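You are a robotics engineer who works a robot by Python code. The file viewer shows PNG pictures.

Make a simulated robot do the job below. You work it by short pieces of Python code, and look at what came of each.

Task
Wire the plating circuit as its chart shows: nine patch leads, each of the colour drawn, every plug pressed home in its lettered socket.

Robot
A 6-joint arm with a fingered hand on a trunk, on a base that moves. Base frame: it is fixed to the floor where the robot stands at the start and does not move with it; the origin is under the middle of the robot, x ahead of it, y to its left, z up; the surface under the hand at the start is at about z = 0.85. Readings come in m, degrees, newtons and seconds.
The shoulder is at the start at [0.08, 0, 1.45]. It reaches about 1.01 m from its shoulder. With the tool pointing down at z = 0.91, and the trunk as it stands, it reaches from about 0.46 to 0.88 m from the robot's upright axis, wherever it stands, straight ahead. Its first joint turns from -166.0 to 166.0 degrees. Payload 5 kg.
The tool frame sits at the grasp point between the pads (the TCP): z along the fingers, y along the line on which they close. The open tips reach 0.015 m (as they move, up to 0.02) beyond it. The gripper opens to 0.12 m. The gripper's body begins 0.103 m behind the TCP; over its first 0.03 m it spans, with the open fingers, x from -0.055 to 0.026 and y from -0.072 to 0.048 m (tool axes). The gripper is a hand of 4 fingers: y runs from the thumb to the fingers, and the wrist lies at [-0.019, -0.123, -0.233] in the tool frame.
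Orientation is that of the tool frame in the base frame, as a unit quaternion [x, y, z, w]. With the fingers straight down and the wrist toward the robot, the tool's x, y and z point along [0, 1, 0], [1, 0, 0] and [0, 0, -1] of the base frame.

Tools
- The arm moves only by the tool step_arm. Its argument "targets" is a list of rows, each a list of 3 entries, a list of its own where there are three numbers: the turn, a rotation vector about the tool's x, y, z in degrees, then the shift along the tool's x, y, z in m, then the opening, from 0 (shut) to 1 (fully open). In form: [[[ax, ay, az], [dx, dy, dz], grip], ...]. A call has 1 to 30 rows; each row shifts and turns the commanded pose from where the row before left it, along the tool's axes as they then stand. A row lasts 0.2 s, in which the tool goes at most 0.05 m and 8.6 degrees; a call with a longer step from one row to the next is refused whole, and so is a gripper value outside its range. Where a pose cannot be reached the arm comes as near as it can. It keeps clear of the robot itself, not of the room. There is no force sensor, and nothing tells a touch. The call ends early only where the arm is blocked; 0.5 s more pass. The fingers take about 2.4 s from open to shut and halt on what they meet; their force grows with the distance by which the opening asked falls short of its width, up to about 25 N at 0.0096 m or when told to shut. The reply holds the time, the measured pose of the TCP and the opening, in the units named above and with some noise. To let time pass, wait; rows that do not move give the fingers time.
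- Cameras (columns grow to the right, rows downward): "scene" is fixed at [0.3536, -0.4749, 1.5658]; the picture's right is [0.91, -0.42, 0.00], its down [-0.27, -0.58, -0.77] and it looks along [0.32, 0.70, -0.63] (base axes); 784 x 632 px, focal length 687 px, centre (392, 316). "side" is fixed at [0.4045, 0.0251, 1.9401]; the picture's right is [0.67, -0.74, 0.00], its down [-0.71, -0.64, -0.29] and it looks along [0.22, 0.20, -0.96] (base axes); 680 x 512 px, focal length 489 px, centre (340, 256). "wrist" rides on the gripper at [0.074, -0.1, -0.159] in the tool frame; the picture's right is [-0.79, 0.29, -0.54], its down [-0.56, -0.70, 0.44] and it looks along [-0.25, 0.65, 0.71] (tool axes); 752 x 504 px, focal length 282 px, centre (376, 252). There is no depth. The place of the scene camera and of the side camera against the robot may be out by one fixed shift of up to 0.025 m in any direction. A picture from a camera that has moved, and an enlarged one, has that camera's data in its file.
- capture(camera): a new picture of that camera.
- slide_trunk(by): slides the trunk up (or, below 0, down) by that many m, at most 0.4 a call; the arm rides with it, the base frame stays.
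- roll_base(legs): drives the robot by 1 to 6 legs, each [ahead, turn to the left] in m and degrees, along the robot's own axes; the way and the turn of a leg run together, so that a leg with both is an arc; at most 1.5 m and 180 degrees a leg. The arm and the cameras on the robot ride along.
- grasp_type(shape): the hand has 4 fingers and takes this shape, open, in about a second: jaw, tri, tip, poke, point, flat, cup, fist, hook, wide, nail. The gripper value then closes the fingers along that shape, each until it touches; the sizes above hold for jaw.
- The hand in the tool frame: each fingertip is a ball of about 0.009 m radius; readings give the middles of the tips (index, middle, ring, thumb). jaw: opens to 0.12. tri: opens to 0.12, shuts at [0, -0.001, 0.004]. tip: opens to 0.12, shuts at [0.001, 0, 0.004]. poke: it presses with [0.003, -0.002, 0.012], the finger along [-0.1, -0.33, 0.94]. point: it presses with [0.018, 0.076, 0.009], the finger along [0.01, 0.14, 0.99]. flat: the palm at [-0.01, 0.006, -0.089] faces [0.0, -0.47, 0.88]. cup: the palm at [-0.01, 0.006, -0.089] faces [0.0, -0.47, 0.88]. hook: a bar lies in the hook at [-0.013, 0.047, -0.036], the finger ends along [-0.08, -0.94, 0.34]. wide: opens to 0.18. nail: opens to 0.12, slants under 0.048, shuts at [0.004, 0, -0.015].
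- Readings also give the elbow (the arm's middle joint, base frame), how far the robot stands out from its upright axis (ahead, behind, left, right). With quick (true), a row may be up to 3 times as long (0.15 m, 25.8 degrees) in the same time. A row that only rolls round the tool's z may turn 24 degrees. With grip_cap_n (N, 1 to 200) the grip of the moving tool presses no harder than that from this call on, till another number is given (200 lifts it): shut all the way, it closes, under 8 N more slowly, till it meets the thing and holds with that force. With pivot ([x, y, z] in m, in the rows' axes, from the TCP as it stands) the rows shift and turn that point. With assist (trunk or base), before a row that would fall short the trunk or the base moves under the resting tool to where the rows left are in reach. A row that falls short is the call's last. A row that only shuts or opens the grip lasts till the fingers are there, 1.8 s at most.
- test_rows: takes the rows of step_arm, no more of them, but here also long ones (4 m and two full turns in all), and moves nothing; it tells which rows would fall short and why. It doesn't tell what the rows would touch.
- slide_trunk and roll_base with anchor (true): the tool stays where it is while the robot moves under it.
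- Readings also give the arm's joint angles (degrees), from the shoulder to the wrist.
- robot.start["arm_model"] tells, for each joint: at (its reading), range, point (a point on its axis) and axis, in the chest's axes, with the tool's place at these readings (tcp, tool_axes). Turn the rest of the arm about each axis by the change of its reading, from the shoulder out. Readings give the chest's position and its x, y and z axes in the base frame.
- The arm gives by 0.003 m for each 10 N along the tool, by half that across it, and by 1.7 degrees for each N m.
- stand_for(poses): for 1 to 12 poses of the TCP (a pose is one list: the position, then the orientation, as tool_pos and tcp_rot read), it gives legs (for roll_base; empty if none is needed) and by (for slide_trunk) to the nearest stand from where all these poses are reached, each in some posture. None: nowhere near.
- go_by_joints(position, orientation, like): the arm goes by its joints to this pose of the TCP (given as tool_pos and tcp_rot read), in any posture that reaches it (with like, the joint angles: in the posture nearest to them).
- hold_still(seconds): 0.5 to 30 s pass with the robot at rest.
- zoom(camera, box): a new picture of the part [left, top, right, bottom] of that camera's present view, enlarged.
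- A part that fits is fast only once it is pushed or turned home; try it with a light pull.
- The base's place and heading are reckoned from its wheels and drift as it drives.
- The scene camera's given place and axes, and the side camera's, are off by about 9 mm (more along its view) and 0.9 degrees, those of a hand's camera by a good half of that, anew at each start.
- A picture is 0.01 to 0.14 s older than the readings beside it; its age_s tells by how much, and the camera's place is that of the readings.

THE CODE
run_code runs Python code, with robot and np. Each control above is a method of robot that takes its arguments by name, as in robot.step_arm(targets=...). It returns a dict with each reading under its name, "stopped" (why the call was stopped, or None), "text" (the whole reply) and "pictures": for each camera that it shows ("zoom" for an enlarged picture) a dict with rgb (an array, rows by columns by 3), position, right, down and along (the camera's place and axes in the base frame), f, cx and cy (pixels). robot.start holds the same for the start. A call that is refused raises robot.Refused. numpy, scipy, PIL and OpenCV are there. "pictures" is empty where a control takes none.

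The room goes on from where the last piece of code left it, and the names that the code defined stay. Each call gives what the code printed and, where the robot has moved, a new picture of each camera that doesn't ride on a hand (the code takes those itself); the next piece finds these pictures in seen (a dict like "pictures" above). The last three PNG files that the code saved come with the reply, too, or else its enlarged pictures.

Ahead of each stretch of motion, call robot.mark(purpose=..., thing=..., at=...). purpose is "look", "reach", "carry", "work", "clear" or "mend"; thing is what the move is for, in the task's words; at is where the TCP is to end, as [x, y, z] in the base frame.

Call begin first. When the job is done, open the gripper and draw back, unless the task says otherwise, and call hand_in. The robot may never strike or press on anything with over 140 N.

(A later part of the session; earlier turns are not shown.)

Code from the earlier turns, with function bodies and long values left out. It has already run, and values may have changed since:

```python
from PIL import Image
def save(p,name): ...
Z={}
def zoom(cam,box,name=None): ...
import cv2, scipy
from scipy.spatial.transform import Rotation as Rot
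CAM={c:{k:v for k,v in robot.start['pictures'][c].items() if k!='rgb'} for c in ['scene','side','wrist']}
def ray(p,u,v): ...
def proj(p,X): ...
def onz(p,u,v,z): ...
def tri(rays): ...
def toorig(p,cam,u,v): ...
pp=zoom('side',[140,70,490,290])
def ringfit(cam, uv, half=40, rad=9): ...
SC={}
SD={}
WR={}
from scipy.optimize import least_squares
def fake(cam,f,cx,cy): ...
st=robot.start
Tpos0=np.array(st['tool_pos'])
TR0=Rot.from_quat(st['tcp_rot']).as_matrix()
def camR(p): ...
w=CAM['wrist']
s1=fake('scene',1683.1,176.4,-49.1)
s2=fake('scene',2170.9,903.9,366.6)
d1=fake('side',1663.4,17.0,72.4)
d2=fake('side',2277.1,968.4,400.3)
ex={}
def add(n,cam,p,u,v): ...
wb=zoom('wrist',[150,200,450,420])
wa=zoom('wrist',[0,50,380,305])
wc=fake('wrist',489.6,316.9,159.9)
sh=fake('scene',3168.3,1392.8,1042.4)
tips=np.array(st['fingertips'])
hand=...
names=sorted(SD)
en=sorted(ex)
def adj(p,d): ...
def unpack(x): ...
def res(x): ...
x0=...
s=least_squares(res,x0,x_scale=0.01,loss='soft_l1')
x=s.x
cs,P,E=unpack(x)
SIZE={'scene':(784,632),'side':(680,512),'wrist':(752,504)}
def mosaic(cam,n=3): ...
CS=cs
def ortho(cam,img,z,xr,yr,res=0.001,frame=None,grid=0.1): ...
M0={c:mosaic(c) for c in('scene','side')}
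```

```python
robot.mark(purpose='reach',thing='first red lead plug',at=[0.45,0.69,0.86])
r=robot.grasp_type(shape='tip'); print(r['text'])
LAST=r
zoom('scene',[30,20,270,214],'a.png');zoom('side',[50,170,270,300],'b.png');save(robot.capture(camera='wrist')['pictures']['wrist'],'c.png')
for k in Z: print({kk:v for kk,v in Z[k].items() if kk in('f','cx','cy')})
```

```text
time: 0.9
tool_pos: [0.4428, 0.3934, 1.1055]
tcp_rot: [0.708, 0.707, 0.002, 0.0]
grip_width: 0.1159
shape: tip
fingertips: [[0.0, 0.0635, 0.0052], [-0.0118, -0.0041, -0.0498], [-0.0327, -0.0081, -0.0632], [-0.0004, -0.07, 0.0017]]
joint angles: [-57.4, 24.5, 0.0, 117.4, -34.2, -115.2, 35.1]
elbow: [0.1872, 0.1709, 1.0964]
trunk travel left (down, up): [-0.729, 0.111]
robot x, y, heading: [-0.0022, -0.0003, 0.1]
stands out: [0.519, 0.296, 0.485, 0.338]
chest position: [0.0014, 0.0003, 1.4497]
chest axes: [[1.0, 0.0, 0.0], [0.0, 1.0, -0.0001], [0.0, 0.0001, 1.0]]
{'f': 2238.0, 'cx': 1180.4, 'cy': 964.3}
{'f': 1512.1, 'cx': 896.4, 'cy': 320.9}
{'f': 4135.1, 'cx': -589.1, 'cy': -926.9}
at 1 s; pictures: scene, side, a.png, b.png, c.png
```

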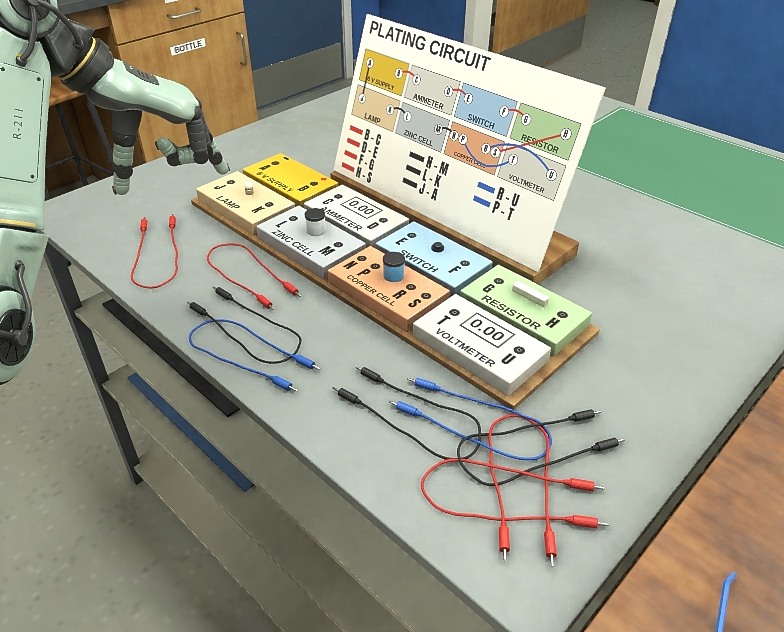

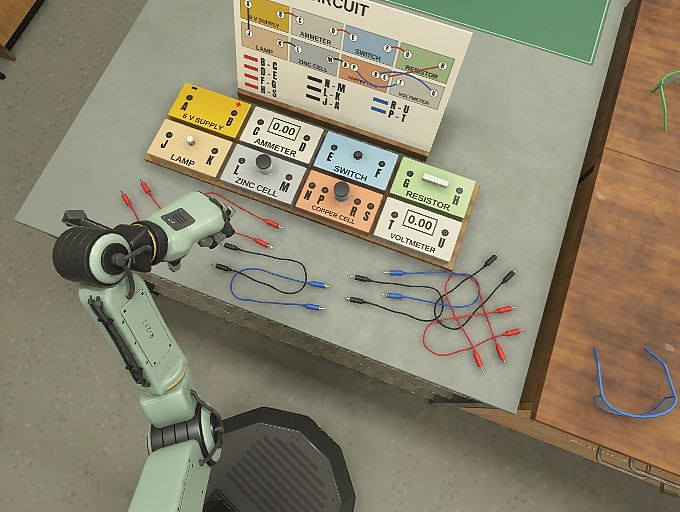

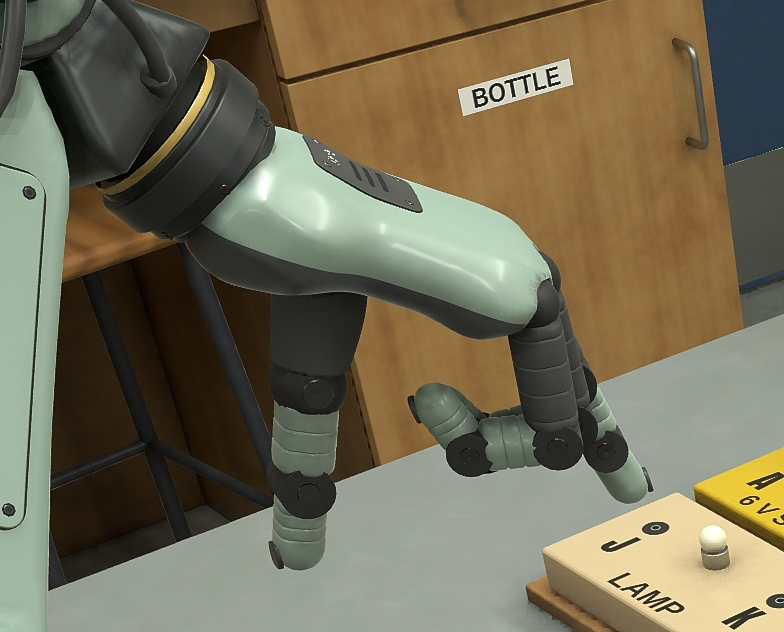

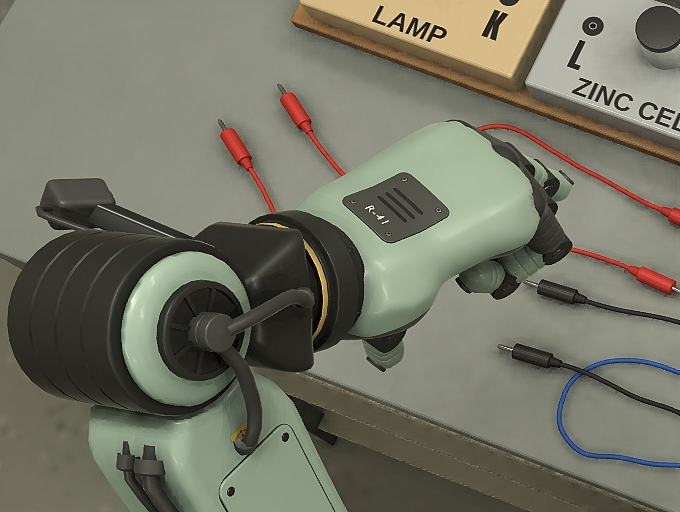

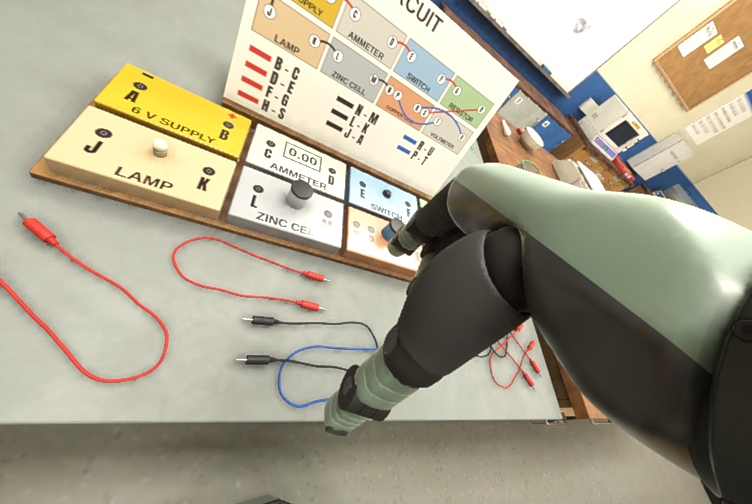

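```python
def zcam(cam,p):  # zoomed picture with calibrated pose
    return dict(CS[cam],f=p['f'],cx=p['cx'],cy=p['cy'])
Tp=np.array(LAST['tool_pos']);TR=Rot.from_quat(LAST['tcp_rot']).as_matrix()
pa=zcam('scene',Z['a.png']);pb=zcam('side',Z['b.png'])
def onx(p,u,v,xx):
    o,d=ray(p,u,v);o=TR.T@(o-Tp);d=TR.T@d
    return o+d*(xx-o[0])/d[0]
for n,uv,xx in [('ringMCP',(545,300),-.036),('ringPIP',(558,445),-.040),('ringDIP',(467,455),-.040),('ringtip',(435,405),-.0327),('idxPIP',(582,385),0.0),('idxDIP',(605,452),-0.004),('idxtip',(630,483),0),('thb',(320,300),-0.0),('thMCP',(315,390),-.008),('thIP',(307,492),-.008),('thtip',(300,548),0),('cuff',(190,140),-.019),('palm',(400,255),-.02)]:
    print(n,onx(pa,*uv,xx))
print('cam in side',proj(pb,CS['wrist']['position']))
AM=robot.start['arm_model']
q0=np.radians(AM['at']);PT=np.array(AM['point']);AX=np.array(AM['axis']);JI=[0,1,3,4,5,6]
AX[JI]/=np.linalg.norm(AX[JI],axis=1)[:,None]
tcp0=np.array(AM['tcp']);R0=np.array(AM['tool_axes']).T
R0=Rot.from_matrix(R0).as_matrix()
LIM=np.radians(np.array(AM['range']))
def rodr(a,t):
    K=np.array([[0,-a[2],a[1]],[a[2],0,-a[0]],[-a[1],a[0],0]]);return np.eye(3)+np.sin(t)*K+(1-np.cos(t))*K@K
def fk(q,full=False):
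    R=np.eye(3);p=np.zeros(3);pts=[];axs=[]
    for j in JI:
        pts.append(R@PT[j]+p);axs.append(R@AX[j])
        Rj=rodr(AX[j],q[j]-q0[j]); p=p+R@(PT[j]-Rj@PT[j]);R=R@Rj
    if full: return R@tcp0+p,R@R0,np.array(pts),np.array(axs)
    return R@tcp0+p,R@R0
print(fk(np.zeros(7),True))
for j in JI: print(j,R0.T@(PT[j]-tcp0),R0.T@AX[j])
```

```text
ringMCP [-0.036   0.0392 -0.0952]
ringPIP [-0.04    0.0331 -0.0385]
ringDIP [-0.04   -0.0016 -0.0417]
ringtip [-0.0327 -0.0084 -0.0607]
idxPIP [ 0.      0.0528 -0.0422]
idxDIP [-0.004   0.0564 -0.0135]
idxtip [0.     0.0651 0.0046]
thb [-0.     -0.0378 -0.095 ]
thMCP [-0.008  -0.0482 -0.064 ]
thIP [-0.008  -0.061  -0.0235]
thtip [ 0.     -0.0691  0.0035]
cuff [-0.019  -0.0674 -0.1661]
palm [-0.02   -0.0074 -0.1148]
cam in side [111.35   211.5541]
(array([ 0.038 ,  0.0194, -1.0071]), array([[ 0.0002,  0.7988, -0.6016],
       [ 1.    , -0.0001,  0.0001],
       [ 0.    , -0.6016, -0.7988]]), array([[ 0.0799, -0.0002,  0.1051],
       [ 0.0799, -0.0002,  0.0001],
       [ 0.1186, -0.0001, -0.4071],
       [ 0.08  , -0.0001, -0.5159],
       [ 0.08  , -0.0001, -0.747 ],
       [ 0.08  , -0.0001, -0.817 ]]), array([[ 0.0001,  0.0001, -1.    ],
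       [-0.0001, -1.    , -0.0001],
       [-0.0001, -1.    , -0.0001],
       [ 0.0002,  0.0001, -1.    ],
       [-0.0002, -1.    , -0.0001],
       [ 0.0002,  0.    , -1.    ]]))
0 [-0.3929 -0.3618 -0.4503] [-0.0015 -0.003   1.    ]
1 [-0.3931 -0.3622 -0.3453] [-0.5397  0.8418  0.0017]
3 [-0.222  -0.2533  0.01  ] [-0.5397  0.8418  0.0017]
4 [-0.1398 -0.2004 -0.0515] [ 0.5206  0.3354 -0.7852]
5 [-0.0195 -0.1229 -0.233 ] [-0.818   0.4594 -0.3461]
6 [-0.0195 -0.0808 -0.1771] [-0.      0.6018  0.7986]
at 1 s; pictures: none, as the robot has not moved
```

```python
UP=np.array([0,0,1.])
d=P['A']-P['H']+P['J']-P['U'];VV=d/np.linalg.norm(d);UU=np.cross(VV,UP);ORG=(P['A']+P['H']+P['J']+P['U'])/4;ORG[2]=0
RB=np.stack([UU,VV,UP],1);print('yaw',np.degrees(np.arctan2(UU[1],UU[0])),ORG)
def tob(X): return (np.asarray(X)-ORG)@RB
def fromb(X): return np.asarray(X)@RB.T+ORG
for k in P: print(k,tob(P[k]),end='; ')
print('\nrobot',tob([0,0,0]))
Image.fromarray(ortho('scene',M0['scene'],0.854,(-0.42,0.22),(-0.72,0.52),0.001,frame=fromb)).save('a.png')
Image.fromarray(ortho('side',M0['side'],0.854,(-0.42,0.22),(-0.72,0.52),0.001,frame=fromb)).save('b.png')
pz,Rz,ptz,axz=fk(np.zeros(7),True)
WT=Rz.T@(ptz[4]-pz); SH=ptz[1]; e1=ptz[2]-ptz[1]; e2=ptz[4]-ptz[2]
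L1=np.hypot(e1[0],e1[2]);L2=np.hypot(e2[0],e2[2]);a1=np.arctan2(e1[0],-e1[2]);a2=np.arctan2(e2[0],-e2[2])
def Rzm(t): return np.array([[np.cos(t),-np.sin(t),0],[np.sin(t),np.cos(t),0],[0,0,1]])
def Rym(t): return np.array([[np.cos(t),0,np.sin(t)],[0,1,0],[-np.sin(t),0,np.cos(t)]])
def wrap(a): return (a+np.pi)%(2*np.pi)-np.pi
def ik(p,R):
    # chest frame; returns both wrist solutions
    W=p+R@WT-SH; az=np.arctan2(W[1],W[0]); r=np.hypot(W[0],W[1]); D=np.hypot(r,W[2])
    c=(D*D-L1*L1-L2*L2)/(2*L1*L2)
    if abs(c)>1: return []
    g=np.arccos(c); q4=g-a2+a1
    q2=np.arctan2(r,-W[2])-np.arctan2(L2*np.sin(g),L1+L2*np.cos(g))-a1
    M=(Rzm(az)@Rym(-(q2+q4))).T@R@Rz.T   # = Rz(-q5)Ry(-q6)Rz(-q7)
    out=[]
    for s in(1,-1):
        b=s*np.arccos(np.clip(M[2,2],-1,1));a=np.arctan2(s*M[1,2],s*M[0,2]);cc=np.arctan2(s*M[2,1],-s*M[2,0])
        out.append(np.array([-az,q2,0,q4,-a,-b,-cc]))
    return out
print(np.degrees(ik(tcp0,R0)),AM['at'])
def marg(q): return np.degrees(np.min(np.minimum(q-LIM[:,0],LIM[:,1]-q)[JI]))
```

```text
yaw 20.88010361929767 [0.7522 0.4341 0.    ]
A [0.0547 0.3435 0.8905]; B [0.0547 0.2241 0.8905]; C [0.0547 0.1544 0.8905]; D [0.0547 0.0349 0.8905]; E [ 0.0547 -0.0349  0.8905]; F [ 0.0547 -0.1544  0.8905]; G [ 0.0547 -0.2242  0.8905]; H [ 0.0547 -0.3437  0.8905]; J [-0.0547  0.3438  0.8905]; K [-0.0547  0.2244  0.8905]; L [-0.0547  0.1546  0.8905]; M [-0.0547  0.035   0.8905]; N [-0.0547 -0.0228  0.8905]; P [-0.0547 -0.0547  0.8905]; R [-0.0547 -0.1344  0.8905]; S [-0.0547 -0.1663  0.8905]; T [-0.0547 -0.2241  0.8905]; U [-0.0547 -0.3437  0.8905]; 
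robot [-0.8576 -0.1375  0.    ]
[[ -57.3943   24.4518    0.      117.4522  -34.1368 -115.1703   35.1055]
 [ -57.3943   24.4518    0.      117.4522  145.8632  115.1703 -144.8945]] [-57.4, 24.45, 0.0, 117.45, -34.15, -115.17, 35.11]
at 1 s; pictures: a.png, b.png
```

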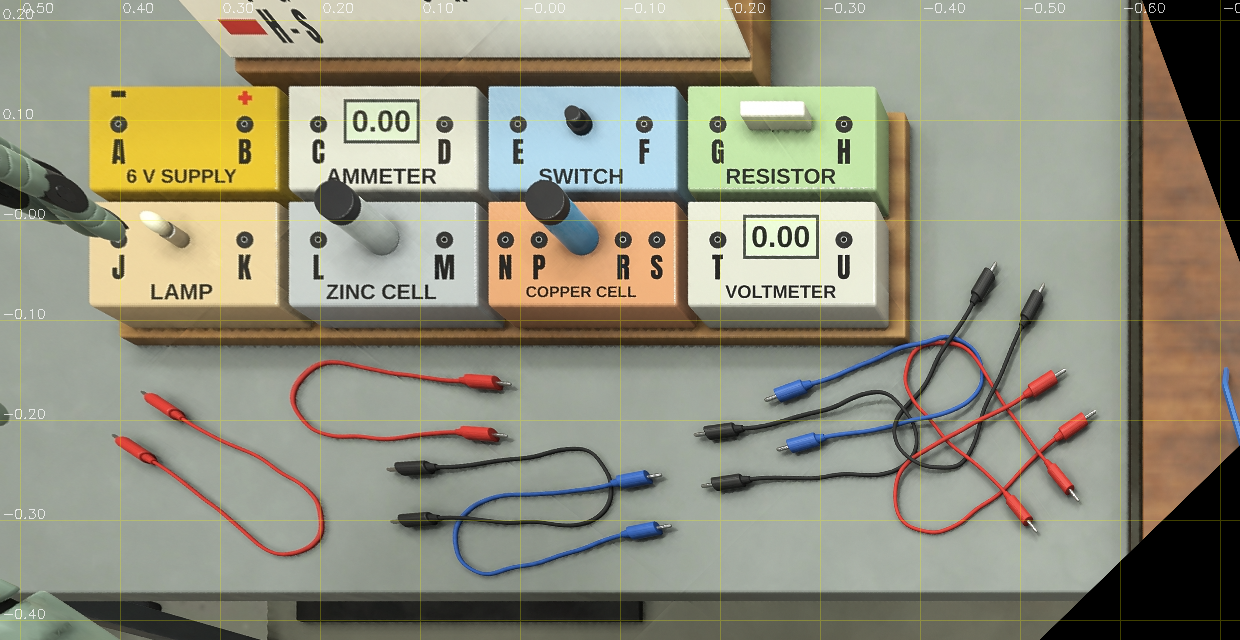

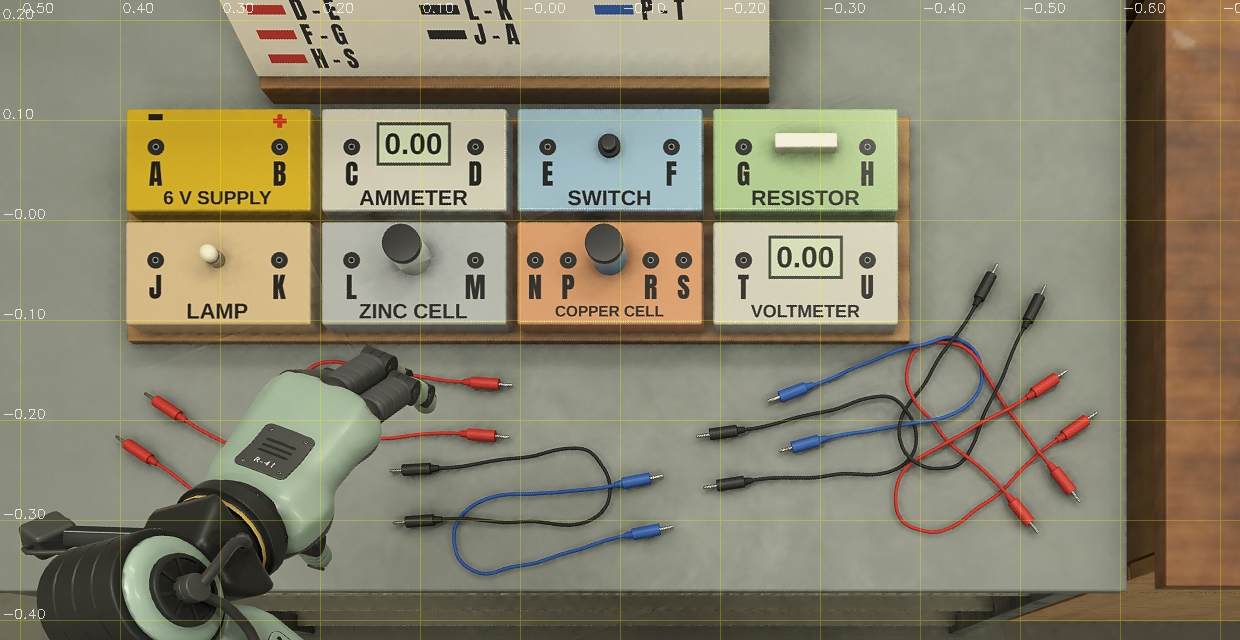

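```python
ZS=0.8905
SOCK={k:np.array([u,v,ZS]) for k,u,v in [('A',.055,.345),('B',.055,.225),('C',.055,.155),('D',.055,.035),('E',.055,-.035),('F',.055,-.155),('G',.055,-.225),('H',.055,-.345),('J',-.055,.345),('K',-.055,.225),('L',-.055,.155),('M',-.055,.035),('N',-.055,-.023),('P',-.055,-.055),('R',-.055,-.135),('S',-.055,-.167),('T',-.055,-.225),('U',-.055,-.345)]}
def camtob(p): return dict(p,position=tob(p['position']),right=p['right']@RB,down=p['down']@RB,along=p['along']@RB)
CB={}
for c,D in (('scene',SC),('side',SD),('wrist',WR)):
    p=camtob(CS[c])
    f=lambda d:np.concatenate([proj(adj(p,d),SOCK[k])-D[k] for k in D])
    s=least_squares(f,np.zeros(6),x_scale=.01);CB[c]=adj(p,s.x);print(c,s.x,np.std(s.fun),CB[c]['position'])
for k in ex:
    X,e=tri([ray(CB[c],*ex[k][c]) for c in ex[k]]);print(k,X,np.round(e,4))
def zb(cam,p): return dict(CB[cam],f=p['f'],cx=p['cx'],cy=p['cy'])
sa=zb('scene',fake(0,2693.0,791.8,690.4));sb=zb('scene',fake(0,1923.6,201.6,346.8));dc=zb('side',fake(0,1750.9,715.8,665.8));dp=zb('side',pp)
for n,a,b in [('zinc top',ray(sa,489,291),ray(dc,442,326)),('bulb',ray(sa,229,179),ray(dc,179,249)),('cu top',ray(sb,207,185),ray(dp,391,273)),('btn',ray(sb,329,146),ray(dp,423,206)),('res',ray(sb,590,274),ray(dp,574,255)),('chart BR',ray(sb,612,221),ray(dp,562,206)),('chart TR',ray(CB['scene'],605,88),ray(CB['side'],472,32)),('board c',ray(sb,542,586),ray(dp,608,425))]:
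    print(n,tri([a,b]))
sc6=zb('scene',fake(0,4135.1,-589.1,-926.9))
pts=[onz(sc6,*uv,0.8563) for uv in [(718,330),(648,320),(501,300),(456,293)]]
print([np.linalg.norm(pts[0]-q) for q in pts], 62/4135.1*((pts[1]-sc6['position'])@sc6['along']))
zoom('scene',[340,225,470,330],'a.png');zoom('side',[290,160,400,243],'b.png');
```

```text
scene [-0.0032 -0.0027  0.002  -0.     -0.0008 -0.0001] 0.007529528100095567 [-0.6982 -0.7113  1.5553]
side [-0.0057 -0.0016  0.0018  0.0005 -0.0038  0.0002] 0.00715240539944588 [-0.4813 -0.2531  1.9283]
wrist [-0.0022 -0.001   0.0008  0.002  -0.0019  0.002 ] 0.00772603887925476 [-0.3766  0.1771  1.2657]
K2a [-0.2172 -0.1764  0.8554] [0. 0.]
K2b [-0.2695 -0.1849  0.8578] [0.0001 0.0001]
B2a [-0.1827 -0.2478  0.8558] [0.0003 0.0003]
B2b [-0.2328 -0.26    0.8568] [0.0002 0.0002]
K3a [-0.0435 -0.4785  0.8548] [0.0002 0.0002]
K3b [-0.0651 -0.5259  0.855 ] [0.0002 0.0002]
R3a [-0.1514 -0.5474  0.856 ] [0.0001 0.0001]
R3b [-0.1942 -0.5779  0.8579] [0.0006 0.0006]
R4a [-0.2816 -0.5604  0.8549] [0.0005 0.0005 0.0009]
R4b [-0.3132 -0.5186  0.8545] [0.0002 0.0004 0.0004]
K1a [-0.2526  0.1296  0.8568] [0.0001 0.     0.    ]
K1b [-0.3043  0.1261  0.8571] [0.0001 0.0003 0.0002]
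R2b [-0.2175  0.0106  0.8564] [0.0002 0.0002 0.0003]
R1a [-0.1744  0.3749  0.8572] [0.0001 0.0002 0.0003]
R2a [-0.1658  0.007   0.8563] [0. 0.]
zinc top (array([-0.0523,  0.0955,  0.9244]), [0.00029880668867746313, 0.0002988066886774277])
bulb (array([-0.0553,  0.2846,  0.907 ]), [0.00018000142481068302, 0.00018000142481083546])
cu top (array([-0.0525, -0.0943,  0.9248]), [0.0003567158644326451, 0.0003567158644325923])
btn (array([ 0.0536, -0.095 ,  0.9005]), [0.00020696980870699375, 0.0002069698087070421])
res (array([ 0.055 , -0.2843,  0.9047]), [0.0002449520959309123, 0.00024495209593074533])
chart BR (array([ 0.1225, -0.2525,  0.8883]), [0.0022687778292997227, 0.0022687778292996468])
chart TR (array([ 0.2369, -0.2474,  1.1618]), [0.00021359554878775834, 0.00021359554878773486])
board c (array([-0.1178, -0.3871,  0.8651]), [0.0017895311871119635, 0.0017895311871120626])
[np.float64(0.0), np.float64(0.01322592168574497), np.float64(0.04118469001233002), np.float64(0.04978312468127943)] 0.012009407297209722
at 1 s; pictures: a.png, b.png
```

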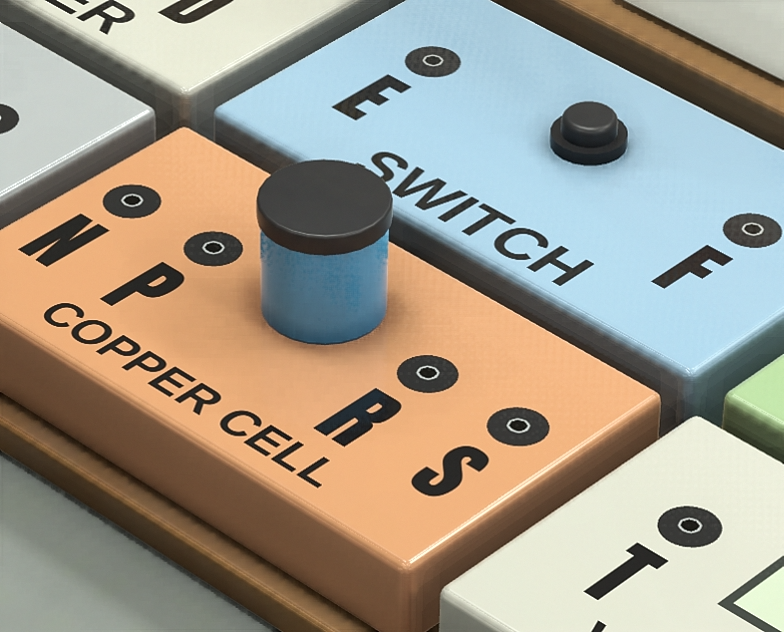

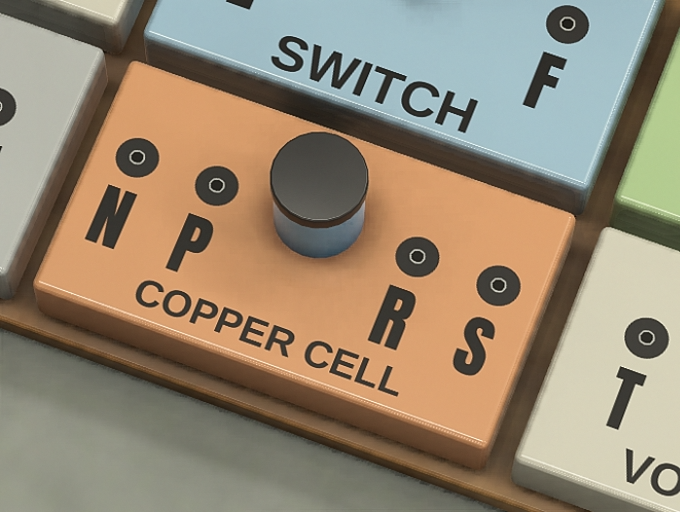

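```python
ZT=0.850;ZP=0.8562
PIN,BODY,REL,RP=0.0137,0.028,0.0085,0.006
def unit(v): v=np.asarray(v,float);return v/np.linalg.norm(v)
def seg(a,b,r,n=None,r2=None):
    a=np.array(a,float);b=np.array(b,float);n=n or max(2,int(np.linalg.norm(a-b)/(r*0.6))+1)
    return [np.r_[a+(b-a)*s,r+((r2 or r)-r)*s] for s in np.linspace(0,1,n)]
def handsph(w=0.012):
    o=(w-0.012)/2
    S={}
    S['index']=seg([.008,.039,-.095],[.004,.040+.3*o,-.042],.011)+seg([.004,.040+.3*o,-.042],[.002,.028+.65*o,-.013],.0105)+seg([.002,.028+.65*o,-.013],[0,.015+o,.004],.0105,r2=.009)
    S['thumb']=seg([0,-.038,-.095],[0,-.030-.4*o,-.060],.017,r2=.014)+seg([0,-.030-.4*o,-.060],[0,-.022-.75*o,-.022],.0125)+seg([0,-.022-.75*o,-.022],[0,-.016-o,.004],.012,r2=.010)
    S['middle']=seg([-.014,.041,-.092],[-.012,.036,-.034],.011)+seg([-.012,.036,-.034],[-.012,.004,-.032],.0105)+seg([-.012,.004,-.032],[-.0118,-.004,-.05],.0105)
    S['ring']=seg([-.036,.039,-.095],[-.033,.034,-.041],.011)+seg([-.033,.034,-.041],[-.033,.001,-.044],.0105)+seg([-.033,.001,-.044],[-.033,-.008,-.063],.0105)
    S['palm']=sum([seg([xx,.03,-.103],[xx,-.055,-.14],.019) for xx in(-.041,-.016,.01)],[])+seg([-.0195,-.062,-.152],[-.0195,-.1,-.2],.042)
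    S['cam']=seg([.078,-.11,-.168],[.078,-.11,-.169],.03,2)+seg([.078,-.12,-.18],[0,-.1,-.2],.015)
    S['wrist']=[np.r_[WT,.085]]
    return np.array(sum(S.values(),[])),sum([[k]*len(v) for k,v in S.items()],[])
def sdbox(X,lo,hi):
    c=(np.array(lo)+hi)/2;h=(np.array(hi)-lo)/2;d=np.abs(X-c)-h
    return np.linalg.norm(np.maximum(d,0),axis=-1)+np.minimum(d.max(-1),0)
def sdcyl(X,u,v,r,ztop):
    d=np.stack([np.hypot(X[...,0]-u,X[...,1]-v)-r,X[...,2]-ztop],-1)
    return np.linalg.norm(np.maximum(d,0),axis=-1)+np.minimum(d.max(-1),0)
PLUGGED=[]
def envd(X,plugged=None):
    D={'table':sdbox(X,[-.372,-.607,.5],[.6,.607,ZT]),'board':sdbox(X,[-.12,-.39,.8],[.12,.39,.865]),'mod':sdbox(X,[-.106,-.377,.8],[.106,.377,.890]),
       'zinc':sdcyl(X,-.053,.095,.018,.925),'cu':sdcyl(X,-.053,-.095,.018,.925),'lamp':sdcyl(X,-.055,.285,.008,.915),'btn':sdcyl(X,.055,-.095,.013,.902),'res':sdbox(X,[.047,-.316,.8],[.063,-.254,.905]),
       'bench':sdbox(X,[-.4,-1.5,0],[.8,-.63,.92])}
    c,s=np.cos(np.radians(22.5)),np.sin(np.radians(22.5));Y=X-np.array([.12,0,.885])
    Y=np.stack([Y[...,0]*c-Y[...,2]*s,Y[...,1],Y[...,0]*s+Y[...,2]*c],-1)
    D['chart']=sdbox(Y,[0,-.255,-.04],[.03,.255,.305])
    for k in (PLUGGED if plugged is None else plugged): D['p'+k]=np.minimum(sdcyl(X,*SOCK[k][:2],.006,ZS+.028),sdcyl(X,*SOCK[k][:2],.004,ZS+.042))
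    return D
def clear(p,R,w=0.012,plugged=None,skiptips=False,detail=False):
    S,nm=handsph(w) if w not in HS else HS[w];HS[w]=(S,nm)
    X=p+S[:,:3]@R.T;out=[]
    for k,d in envd(X,plugged).items():
        d=d-S[:,3]
        if skiptips and k in('table','mod'): d=np.where(S[:,2]>-0.016,1,d)
        i=np.argmin(d);out.append((round(float(d[i]),4),k,nm[i]))
    out.sort();return out[:4] if detail else out[0]
HS={}
PINCH=np.array([0.0005,0,0.004])
def Rpick(a,case,t):
    t=np.radians(t);z=a*np.sin(t)-UP*np.cos(t);xx=case*(a*np.cos(t)+UP*np.sin(t));return np.stack([xx,np.cross(z,xx),z],1)
def Rins(psi,case,t):
    # psi: heading of the tool's y (deg from +u)
    t=np.radians(t);y=np.array([np.cos(np.radians(psi)),np.sin(np.radians(psi)),0]);a=np.array([case*np.cos(t),0,np.sin(t)])
    A=np.stack([a,[0,1,0],np.cross(a,[0,1,0])],1);B=np.stack([-UP,y,np.cross(-UP,y)],1);return B@A.T
def ikb(p,R,stand):
    u,v,h,zc=stand;Q=Rzm(np.radians(h))
    return ik(Q.T@(p-np.array([u,v,zc])),Q.T@R)
def pl(tip,back):
    f=lambda q:np.array([.22-q[1]/1000,.52-q[0]/1000,ZP]);T=f(tip);return T,unit(T-f(back))
PL0=dict(R1a=pl((143,394),(186,419)),R1b=pl((117,437),(157,463)),R2a=pl((513,385),(462,381)),R2b=pl((509,437),(460,433)),K1a=pl((390,471),(440,468)),K1b=pl((394,522),(442,520)),B1a=pl((663,476),(612,483)),B1b=pl((673,526),(623,535)),
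 K2a=pl((696,436),(746,430)),K2b=pl((704,488),(752,481)),B2a=pl((767,402),(814,385)),B2b=pl((779,451),(828,438)),K3a=pl((997,263),(974,308)),K3b=pl((1045,284),(1026,329)),R3a=pl((1067,371),(1023,396)),R3b=pl((1097,412),(1056,440)),R4a=pl((1079,501),(1052,461)),R4b=pl((1038,532),(1007,494)))
G=0.031
def best(sol): 
    return max([marg(q) for q in sol],default=-99)
for stand in [(-.74,-.1,0,1.45),(-.74,-.05,0,1.40),(-.74,-.05,0,1.5),(-.80,-.05,0,1.42)]:
    print(stand)
    for k,(T,a) in PL0.items():
        o=[]
        for case,t in((1,40),(-1,48)):
            R=Rpick(a,case,t);p=T-a*G+UP*.004-R@PINCH
            o.append((round(best(ikb(p,R,stand))),clear(p,R,0.03,skiptips=True) if stand[1]==-.1 else ''))
        print(k,o,end='\n' if stand[1]==-.1 else ' ')
    print()
    for k in 'AJHUDM':
        for case,t in((1,40),(-1,48)):
            print(k,case,[round(best(ikb(SOCK[k]+UP*.018-Rins(psi,case,t)@PINCH,Rins(psi,case,t),stand))) for psi in case*np.arange(-60,151,30)],end=' ')
        print()
```

```text
(-0.74, -0.1, 0, 1.45)
R1a [(60, (0.0121, 'table', 'ring')), (38, (0.0144, 'table', 'index'))]
R1b [(53, (0.0121, 'table', 'ring')), (41, (0.0144, 'table', 'index'))]
R2a [(-99, (0.0051, 'board', 'thumb')), (27, (-0.001, 'board', 'index'))]
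R2b [(-99, (0.0121, 'table', 'ring')), (22, (0.0144, 'table', 'index'))]
K1a [(42, (0.0121, 'table', 'ring')), (-8, (0.0057, 'mod', 'cam'))]
K1b [(35, (0.0121, 'table', 'ring')), (-11, (0.0144, 'table', 'index'))]
B1a [(-16, (0.0121, 'table', 'ring')), (39, (0.0144, 'table', 'index'))]
B1b [(-19, (0.0121, 'table', 'ring')), (33, (0.0144, 'table', 'index'))]
K2a [(26, (0.0121, 'table', 'ring')), (-99, (-0.0023, 'mod', 'cam'))]
K2b [(20, (0.0121, 'table', 'ring')), (-18, (0.0058, 'mod', 'cam'))]
B2a [(22, (-0.0041, 'mod', 'ring')), (-99, (0.0083, 'mod', 'thumb'))]
B2b [(18, (0.0121, 'table', 'ring')), (-99, (0.0144, 'table', 'index'))]
K3a [(47, (0.0121, 'table', 'ring')), (41, (0.0144, 'table', 'index'))]
K3b [(57, (0.0121, 'table', 'ring')), (41, (0.0144, 'table', 'index'))]
R3a [(31, (0.0121, 'table', 'ring')), (62, (0.0144, 'table', 'index'))]
R3b [(36, (0.0121, 'table', 'ring')), (50, (0.0144, 'table', 'index'))]
R4a [(-99, (0.0121, 'table', 'ring')), (41, (0.0144, 'table', 'index'))]
R4b [(-99, (0.0121, 'table', 'ring')), (41, (0.0144, 'table', 'index'))]

A 1 [-99, -99, -99, -99, -99, 33, -99, -99] A -1 [-99, -99, -99, 32, -99, -99, -99, -99] 
J 1 [-99, -99, -99, -99, 56, 68, 43, -99] J -1 [-99, 34, 64, 66, 37, -99, -99, -99] 
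H 1 [-99, -99, 51, 66, 48, -99, -99, -99] H -1 [-99, -99, -99, 40, 64, 63, 35, -99] 
U 1 [-99, 41, 63, 56, 51, 29, -99, -99] U -1 [-99, -99, 28, 53, 58, 58, 36, 19] 
D 1 [-99, -99, -99, 60, 72, 50, 34, -99] D -1 [-99, -99, 51, 71, 63, 37, -99, -99] 
M 1 [-99, -99, 35, 57, 50, 55, 30, 13] M -1 [-99, 36, 54, 51, 53, 30, 13, -99] 
(-0.74, -0.05, 0, 1.4)
R1a [(52, ''), (27, '')] R1b [(48, ''), (32, '')] R2a [(-99, ''), (25, '')] R2b [(-15, ''), (21, '')] K1a [(33, ''), (-18, '')] K1b [(27, ''), (-21, '')] B1a [(-21, ''), (29, '')] B1b [(-22, ''), (23, '')] K2a [(18, ''), (-99, '')] K2b [(13, ''), (-25, '')] B2a [(16, ''), (-99, '')] B2b [(12, ''), (-99, '')] K3a [(52, ''), (40, '')] K3b [(59, ''), (37, '')] R3a [(31, ''), (61, '')] R3b [(36, ''), (52, '')] R4a [(-99, ''), (41, '')] R4b [(-99, ''), (41, '')] 
A 1 [-99, -99, -99, -99, 49, 56, 32, -99] A -1 [-99, -99, 47, 57, 37, -99, -99, -99] 
J 1 [-99, -99, -99, 47, 64, 63, 49, 29] J -1 [-99, 51, 64, 60, 40, 16, -99, -99] 
H 1 [-99, -99, 58, 70, 50, -99, -99, -99] H -1 [-99, -99, -99, 40, 67, 62, 37, -99] 
U 1 [-99, 41, 59, 53, 47, 24, -99, -99] U -1 [-99, -99, 20, 47, 56, 53, 35, 17] 
D 1 [-99, -99, 43, 62, 62, 52, 31, -99] D -1 [-99, -99, 53, 65, 58, 37, -99, -99] 
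M 1 [-99, 17, 33, 49, 42, 46, 22, 4] M -1 [-99, 27, 44, 44, 43, 28, 8, -99] 
(-0.74, -0.05, 0, 1.5)
R1a [(61, ''), (38, '')] R1b [(51, ''), (42, '')] R2a [(-99, ''), (35, '')] R2b [(-99, ''), (30, '')] K1a [(51, ''), (-4, '')] K1b [(45, ''), (-8, '')] B1a [(-6, ''), (46, '')] B1b [(-9, ''), (40, '')] K2a [(29, ''), (-99, '')] K2b [(23, ''), (-99, '')] B2a [(-99, ''), (-99, '')] B2b [(26, ''), (-99, '')] K3a [(38, ''), (-99, '')] K3b [(44, ''), (-99, '')] R3a [(20, ''), (46, '')] R3b [(39, ''), (40, '')] R4a [(-99, ''), (39, '')] R4b [(-99, ''), (51, '')] 
A 1 [-99, -99, -99, -99, -99, 27, -99, -99] A -1 [-99, -99, -99, 28, -99, -99, -99, -99] 
J 1 [-99, -99, -99, -99, 56, 65, 41, -99] J -1 [-99, 20, 60, 64, 39, -99, -99, -99] 
H 1 [-99, -99, 31, 50, 35, -99, -99, -99] H -1 [-99, -99, -99, -99, 45, 47, -99, -99] 
U 1 [-99, 40, 69, 68, 38, 31, -99, -99] U -1 [-99, -99, -99, 49, 72, 69, 37, -99] 
D 1 [-99, -99, -99, 55, 66, 39, -99, -99] D -1 [-99, -99, 33, 62, 64, 39, -99, -99] 
M 1 [-99, -99, 42, 65, 57, 44, 31, -99] M -1 [-99, 33, 56, 59, 59, 37, 20, -99] 
(-0.8, -0.05, 0, 1.42)
R1a [(61, ''), (31, '')] R1b [(55, ''), (34, '')] R2a [(-99, ''), (32, '')] R2b [(-99, ''), (27, '')] K1a [(45, ''), (-10, '')] K1b [(37, ''), (-15, '')] B1a [(-12, ''), (39, '')] B1b [(-16, ''), (32, '')] K2a [(26, ''), (-99, '')] K2b [(20, ''), (-99, '')] B2a [(-99, ''), (-99, '')] B2b [(21, ''), (-99, '')] K3a [(45, ''), (27, '')] K3b [(48, ''), (-99, '')] R3a [(24, ''), (63, '')] R3b [(37, ''), (51, '')] R4a [(-99, ''), (42, '')] R4b [(-99, ''), (43, '')] 
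A 1 [-99, -99, -99, -99, -99, 20, -99, -99] A -1 [-99, -99, -99, 25, -99, -99, -99, -99] 
J 1 [-99, -99, -99, -99, 59, 66, 38, -99] J -1 [-99, -99, 60, 67, 43, -99, -99, -99] 
H 1 [-99, -99, 20, 48, 34, -99, -99, -99] H -1 [-99, -99, -99, -99, 44, 45, -99, -99] 
U 1 [-99, 34, 66, 67, 49, 34, -99, -99] U -1 [-99, -99, -99, 52, 68, 61, 40, -99] 
D 1 [-99, -99, -99, 53, 65, 44, -99, -99] D -1 [-99, -99, 25, 61, 64, 37, -99, -99] 
M 1 [-99, -99, 40, 61, 55, 51, 28, -99] M -1 [-99, 25, 51, 57, 56, 35, 18, -99]
at 1 s; pictures: none, as the robot has not moved
```

```python
from scipy.spatial.transform import Slerp
from scipy.interpolate import CubicSpline, PchipInterpolator
# board frame <-> robot's base frame:  X_board = BQ @ X_base + Bt
w0=CAM['wrist']
BQ=RB.T.copy();Bt=-RB.T@ORG
def b2w(p,R=None): return BQ.T@(p-Bt) if R is None else (BQ.T@(p-Bt),BQ.T@R)
def w2b(p,R=None): return BQ@np.asarray(p)+Bt if R is None else (BQ@np.asarray(p)+Bt,BQ@R)
def meas(r=None):
    r=r or LAST;return np.array(r['tool_pos']),Rot.from_quat(r['tcp_rot']).as_matrix()
def standnow():
    c=w2b(LAST['chest position']);ax=BQ@np.array(LAST['chest axes'][0]);return (c[0],c[1],np.degrees(np.arctan2(ax[1],ax[0])),c[2])
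CMD=meas(robot.start);GRIP=1.0
def path(way,vmax=0.042,wmax=7.5,ramp=2.0,start=None,g0=None,endslow=1.0):
    # way: [(p,R,grip)] in the board frame; smooth path, returns poses per row
    p0,Rr=start or w2b(*CMD);g0=GRIP if g0 is None else g0
    ps=[p0]+[w[0] for w in way];Rs=[Rr]+[w[1] for w in way];gs=[g0]+[w[2] for w in way]
    dt=[max(np.linalg.norm(ps[i+1]-ps[i])/vmax,np.degrees(Rot.from_matrix(Rs[i].T@Rs[i+1]).magnitude())/wmax,abs(gs[i+1]-gs[i])/0.085,1e-3)**0.75 for i in range(len(way))]
    s=np.r_[0,np.cumsum(dt)];S=np.linspace(0,s[-1],600)
    Pp=PchipInterpolator(s,np.array(ps))(S);Gg=np.interp(S,s,gs)
    qs=Rot.from_matrix(np.array(Rs)).as_quat()
    for i in range(1,len(qs)):
        if qs[i]@qs[i-1]<0: qs[i]*=-1
    Q=Rot.from_quat(PchipInterpolator(s,qs)(S))
    c=np.maximum.reduce([np.linalg.norm(np.diff(Pp,axis=0),axis=1)/vmax,np.degrees((Q[:-1].inv()*Q[1:]).magnitude())/wmax,np.abs(np.diff(Gg))/0.085])+1e-9
    L=np.r_[0,np.cumsum(c)];T=L[-1]
    l=np.linspace(0,T,2001);lm=(l[1:]+l[:-1])/2
    v=np.minimum.reduce([np.ones_like(lm),np.sqrt(2*lm/ramp),np.sqrt(2*(T-lm)/(ramp*endslow))])
    tt=np.r_[0,np.cumsum(np.diff(l)/v)];n=max(1,int(np.ceil(tt[-1])))
    Si=np.interp(np.interp(np.arange(1,n+1)*tt[-1]/n,tt,l),L,S)
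    return list(zip(PchipInterpolator(s,np.array(ps))(Si),Rot.from_quat(PchipInterpolator(s,qs)(Si)).as_matrix(),np.interp(Si,s,gs)))
def torows(poses):
    p,R=CMD;rows=[]
    for pb,Rb,g in poses:
        p2,R2=b2w(pb,Rb);rows.append([np.degrees(Rot.from_matrix(R.T@R2).as_rotvec()).tolist(),(R.T@(p2-p)).tolist(),float(np.clip(g,0,1))]);p,R=p2,R2
    return rows
def check(poses,stand=None,q=None,w=0.012,verbose=True,skiptips=True):
    stand=stand or standnow();q=np.radians(LAST['joint angles']) if q is None else q
    mm=99;dq=0;cl=(9,);el=9
    for i,(p,R,g) in enumerate(poses):
        so=ikb(p,R,stand)
        if not so: mm=-99;continue
        q2=min(so,key=lambda x:np.abs(x-q).sum());dq=max(dq,np.degrees(np.abs(q2-q).max()));q=q2;mm=min(mm,marg(q))
        el=min(el,fk(q,True)[2][2][2]+stand[3])
        cl=min(cl,clear(p,R,round(max(w,g*0.12),3),skiptips=skiptips)+(i,))
    if verbose: print('rows',len(poses),'margin %.0f maxdq %.0f elbow z %.2f'%(mm,dq,el),'clear',cl,'q_end',np.round(np.degrees(q)))
    return mm,dq,cl,q
def run(poses,**kw):
    global CMD,GRIP,LAST
    for i in range(0,len(poses),30):
        part=poses[i:i+30];r=robot.step_arm(targets=torows(part),**kw);LAST=r
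        CMD=b2w(*part[-1][:2]);GRIP=part[-1][2]
        if r['stopped']: print('STOPPED',r['stopped']);print(r['text']);CMD=meas();break
    p,R=meas();print('t',r['time'],'at',w2b(p),'err mm',np.round(BQ@(p-CMD[0])*1e3,1),'deg',np.round(np.degrees(BQ@Rot.from_matrix(R@CMD[1].T).as_rotvec()),2),'grip',r['grip_width'],'chest z',r['chest position'][2])
    return r
def mark(purpose,thing,p): robot.mark(purpose=purpose,thing=thing,at=[round(float(x),4) for x in b2w(p)])
T,a=PL0['K1a'];R=Rpick(a,1,40);p=T-a*G+UP*.004-R@PINCH
ps=path([(p+UP*0.13,R,0.25)]);_,_,_,qe=check(ps)
print(robot.test_rows(targets=torows(ps))['text'])
s0=standnow();print(s0)
ST=(-.742,-.119,39,1.41)
def rel(pb,Rb,st):
    Q=Rzm(np.radians(st[2]));return list(Q.T@(pb-np.array([st[0],st[1],st[3]-1.45])))+list(Rot.from_matrix(Q.T@Rb).as_quat())
L=[]
for k,c in dict(R4b=-1,R3b=-1,K3a=-1,K2b=1,B2b=1,B1b=-1,K1b=1,R1b=1,R2a=-1).items():
    T,a=PL0[k];R=Rpick(a,c,40 if c>0 else 48);p=T-a*G+UP*.004-R@PINCH;L.append(rel(p,R,ST));print(k,[np.round(np.degrees(q)) for q in ikb(p,R,ST) if marg(q)>0])
print(robot.stand_for(poses=L)['text'])
```

```text
rows 11 margin 1 maxdq 7 elbow z 1.05 clear (0.1421, 'table', 'ring', 10) q_end [-33.   9.   0. 105.  26. -69.  23.]
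every row is in reach
fingertips at the last pose, as now bent (base frame): [[0.542, 0.465, 0.99], [0.498, 0.396, 1.024], [0.505, 0.372, 1.02], [0.421, 0.408, 0.992]]
(np.float64(-0.8561556678153369), np.float64(-0.13773977497109713), np.float64(-20.88010361929767), np.float64(1.4497))
R4b [array([ 67.,  17.,   0.,  80., -54., -75.,  10.]), array([  67.,   17.,    0.,   80.,  126.,   75., -170.])]
R3b [array([  95.,   17.,    0.,   79.,   46.,  -59., -119.]), array([  95.,   17.,    0.,   79., -134.,   59.,   61.])]
K3a [array([  85.,   33.,    0.,   54.,   56.,  -67., -140.]), array([  85.,   33.,    0.,   54., -124.,   67.,   40.])]
K2b [array([ 85.,  11.,   0.,  87.,  53., -99., -32.]), array([  85.,   11.,    0.,   87., -127.,   99.,  148.])]
B2b [array([  86.,   27.,    0.,   63.,   52., -100.,  -43.]), array([  86.,   27.,    0.,   63., -128.,  100.,  137.])]
B1b [array([ 18., -21.,   0., 120., -49., -68.,   0.])]
K1b [array([ 41., -16.,   0., 116.,  39., -63.,   3.])]
R1b [array([-17.,  10.,   0.,  89., -41., -65., 109.]), array([-17.,  10.,   0.,  89., 139.,  65., -71.])]
R2a [array([  5.,  16.,   0.,  81., -57., -88.,  19.]), array([   5.,   16.,    0.,   81.,  123.,   88., -161.])]
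legs: [[0.0, 45.0], [-0.1061, 0.0], [0.0, -45.0]]
by: -0.2
at 1 s; pictures: scene, side
```

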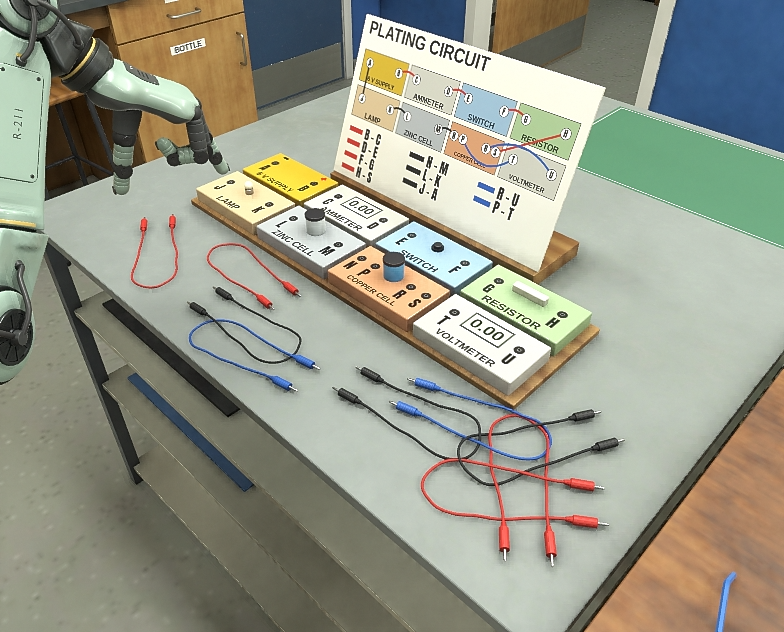

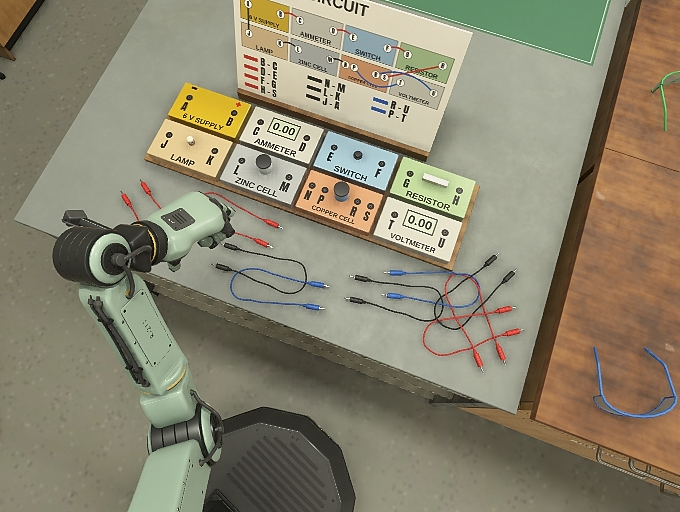

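```python
for (k,c),l in zip(dict(R4b=-1,R3b=-1,K3a=-1,K2b=1,B2b=1,B1b=-1,K1b=1,R1b=1,R2a=-1).items(),L):
    r=robot.stand_for(poses=[l]);print(k,r['text'].replace('\n',' '))
def okq(qd):
    p,R=fk(np.radians(qd));r=robot.stand_for(poses=[list(p+np.array(LAST['chest position']))+list(Rot.from_matrix(R).as_quat())])
    return (not r['legs']) and r['by'] is not None and abs(r['by'])<1e-6
for q1 in(-60,-30,0,30,60,90):
    print(q1,[(q2,okq([q1,q2,0,100,30,-60,0])) for q2 in(-25,-20,-15,-10,-5,0,5)])
for q6 in(-110,-90,-70,70,90,110):
    print(q6,[int(okq([0,25,0,80,20,q6,q7])) for q7 in range(-160,161,20)])
```

```text
R4b legs: [] by: -0.1
R3b legs: [] by: -0.1
K3a legs: [[0.0, -90.0], [0.075, 0.0], [0.0, 90.0]] by: -0.1
K2b legs: [] by: 0.0
B2b legs: [[0.0, -90.0], [0.075, 0.0], [0.0, 90.0]] by: -0.1
B1b legs: [[-0.075, 0.0]] by: 0.0
K1b legs: [] by: 0.0
R1b legs: [] by: 0.0
R2a legs: [] by: -0.1
-60 [(-25, True), (-20, True), (-15, True), (-10, True), (-5, True), (0, True), (5, True)]
-30 [(-25, False), (-20, False), (-15, True), (-10, True), (-5, True), (0, True), (5, True)]
0 [(-25, False), (-20, False), (-15, True), (-10, True), (-5, True), (0, True), (5, True)]
30 [(-25, False), (-20, False), (-15, True), (-10, True), (-5, True), (0, True), (5, True)]
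60 [(-25, True), (-20, True), (-15, True), (-10, True), (-5, True), (0, True), (5, True)]
90 [(-25, True), (-20, True), (-15, True), (-10, True), (-5, True), (0, True), (5, True)]
-110 [0, 0, 0, 0, 0, 0, 0, 0, 0, 0, 0, 0, 0, 0, 0, 0, 0]
-90 [0, 0, 0, 0, 0, 0, 0, 0, 0, 0, 0, 0, 0, 0, 0, 0, 0]
-70 [0, 0, 0, 0, 0, 0, 0, 0, 0, 0, 0, 0, 0, 0, 0, 0, 0]
70 [0, 0, 0, 0, 0, 0, 0, 0, 0, 0, 0, 0, 0, 0, 0, 0, 0]
90 [0, 0, 0, 0, 0, 0, 0, 0, 0, 0, 0, 0, 0, 0, 0, 0, 0]
110 [0, 0, 0, 0, 0, 0, 0, 0, 0, 0, 0, 0, 0, 0, 0, 0, 0]
at 1 s; pictures: scene, side
```

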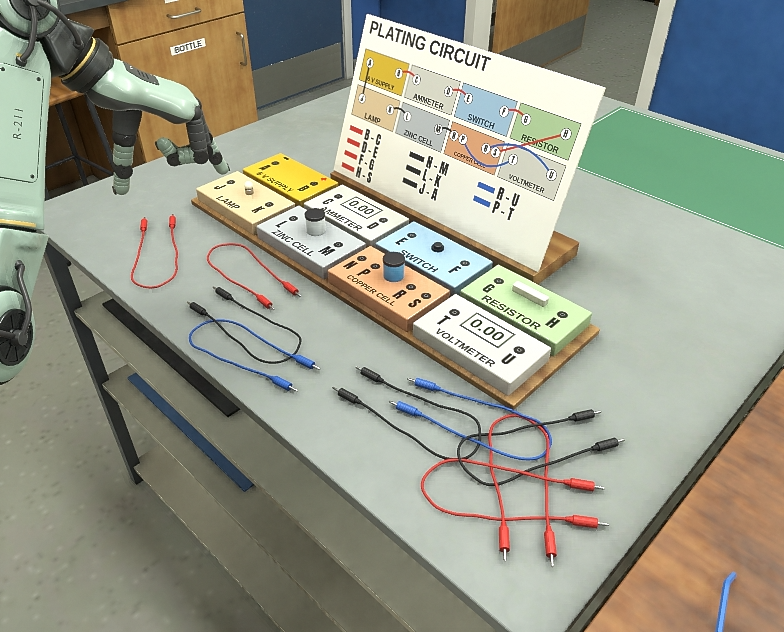

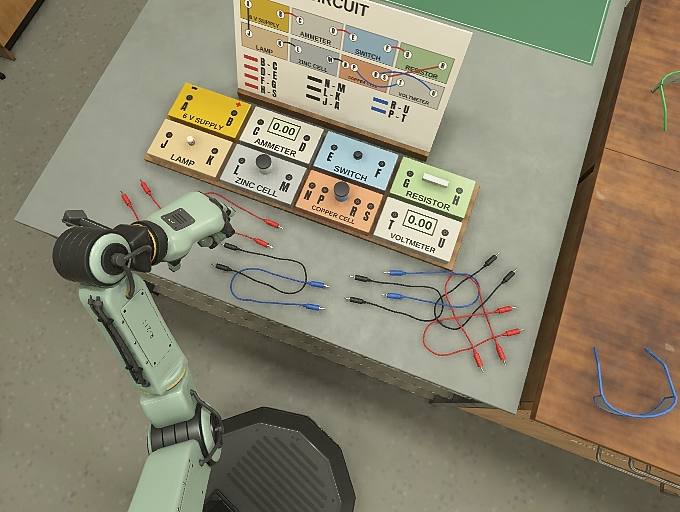

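```python
def testq(qd):
    qa=np.radians(LAST['joint angles']);qb=np.radians(qd);ps=[]
    for s in np.linspace(0,1,13)[1:]:
        p,R=fk(qa+(qb-qa)*s);p,R=w2b(p+np.array(LAST['chest position']),R);ps.append((p,R,1))
    return robot.test_rows(targets=torows(ps))['text'].split('\nfingertips')[0]
for q in ([0,25,0,80,20,-70,0],[0,35,0,55,20,-70,0],[0,45,0,35,20,-70,0],[0,55,0,20,20,-70,0],[10,-20,0,120,-49,-68,0],[0,-25,0,120,-49,-68,0],[86,27,0,63,52,-100,-43],[85,33,0,54,56,-67,-140]):
    print(q,testq(q))
for q6 in(-112,-95):
    print(q6,[int(testq([0,25,0,80,20,q6,q7]).startswith('every')) for q7 in range(-160,161,20)])
```

```text
[0, 25, 0, 80, 20, -70, 0] every row is in reach
[0, 35, 0, 55, 20, -70, 0] every row is in reach
[0, 45, 0, 35, 20, -70, 0] every row is in reach
[0, 55, 0, 20, 20, -70, 0] every row is in reach
[10, -20, 0, 120, -49, -68, 0] would fall short: row 12 (row 12: the arm would meet the robot's body; short by 0.042 m and 3.0 degrees; the last pose is in reach with the trunk moved by -0.1 m; with assist the robot looks for a place from which the rows are in reach)
[0, -25, 0, 120, -49, -68, 0] would fall short: row 11, 12 (row 11: the arm would meet the robot's body; short by 0.05 m and 4.0 degrees; no clear posture reaches the last pose from here; it does with the base -0.1 m ahead and 0.0 to the left; it does with the tool turned by [1.0, 10.0, -11.0] degrees about the base axes; with assist the robot looks for a place from which the rows are in reach)
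[86, 27, 0, 63, 52, -100, -43] every row is in reach
[85, 33, 0, 54, 56, -67, -140] every row is in reach
-112 [1, 1, 1, 1, 1, 1, 1, 1, 1, 1, 1, 1, 1, 1, 1, 1, 1]
-95 [1, 1, 1, 1, 1, 1, 1, 1, 1, 1, 1, 1, 1, 1, 1, 1, 1]
at 1 s; pictures: scene, side
```

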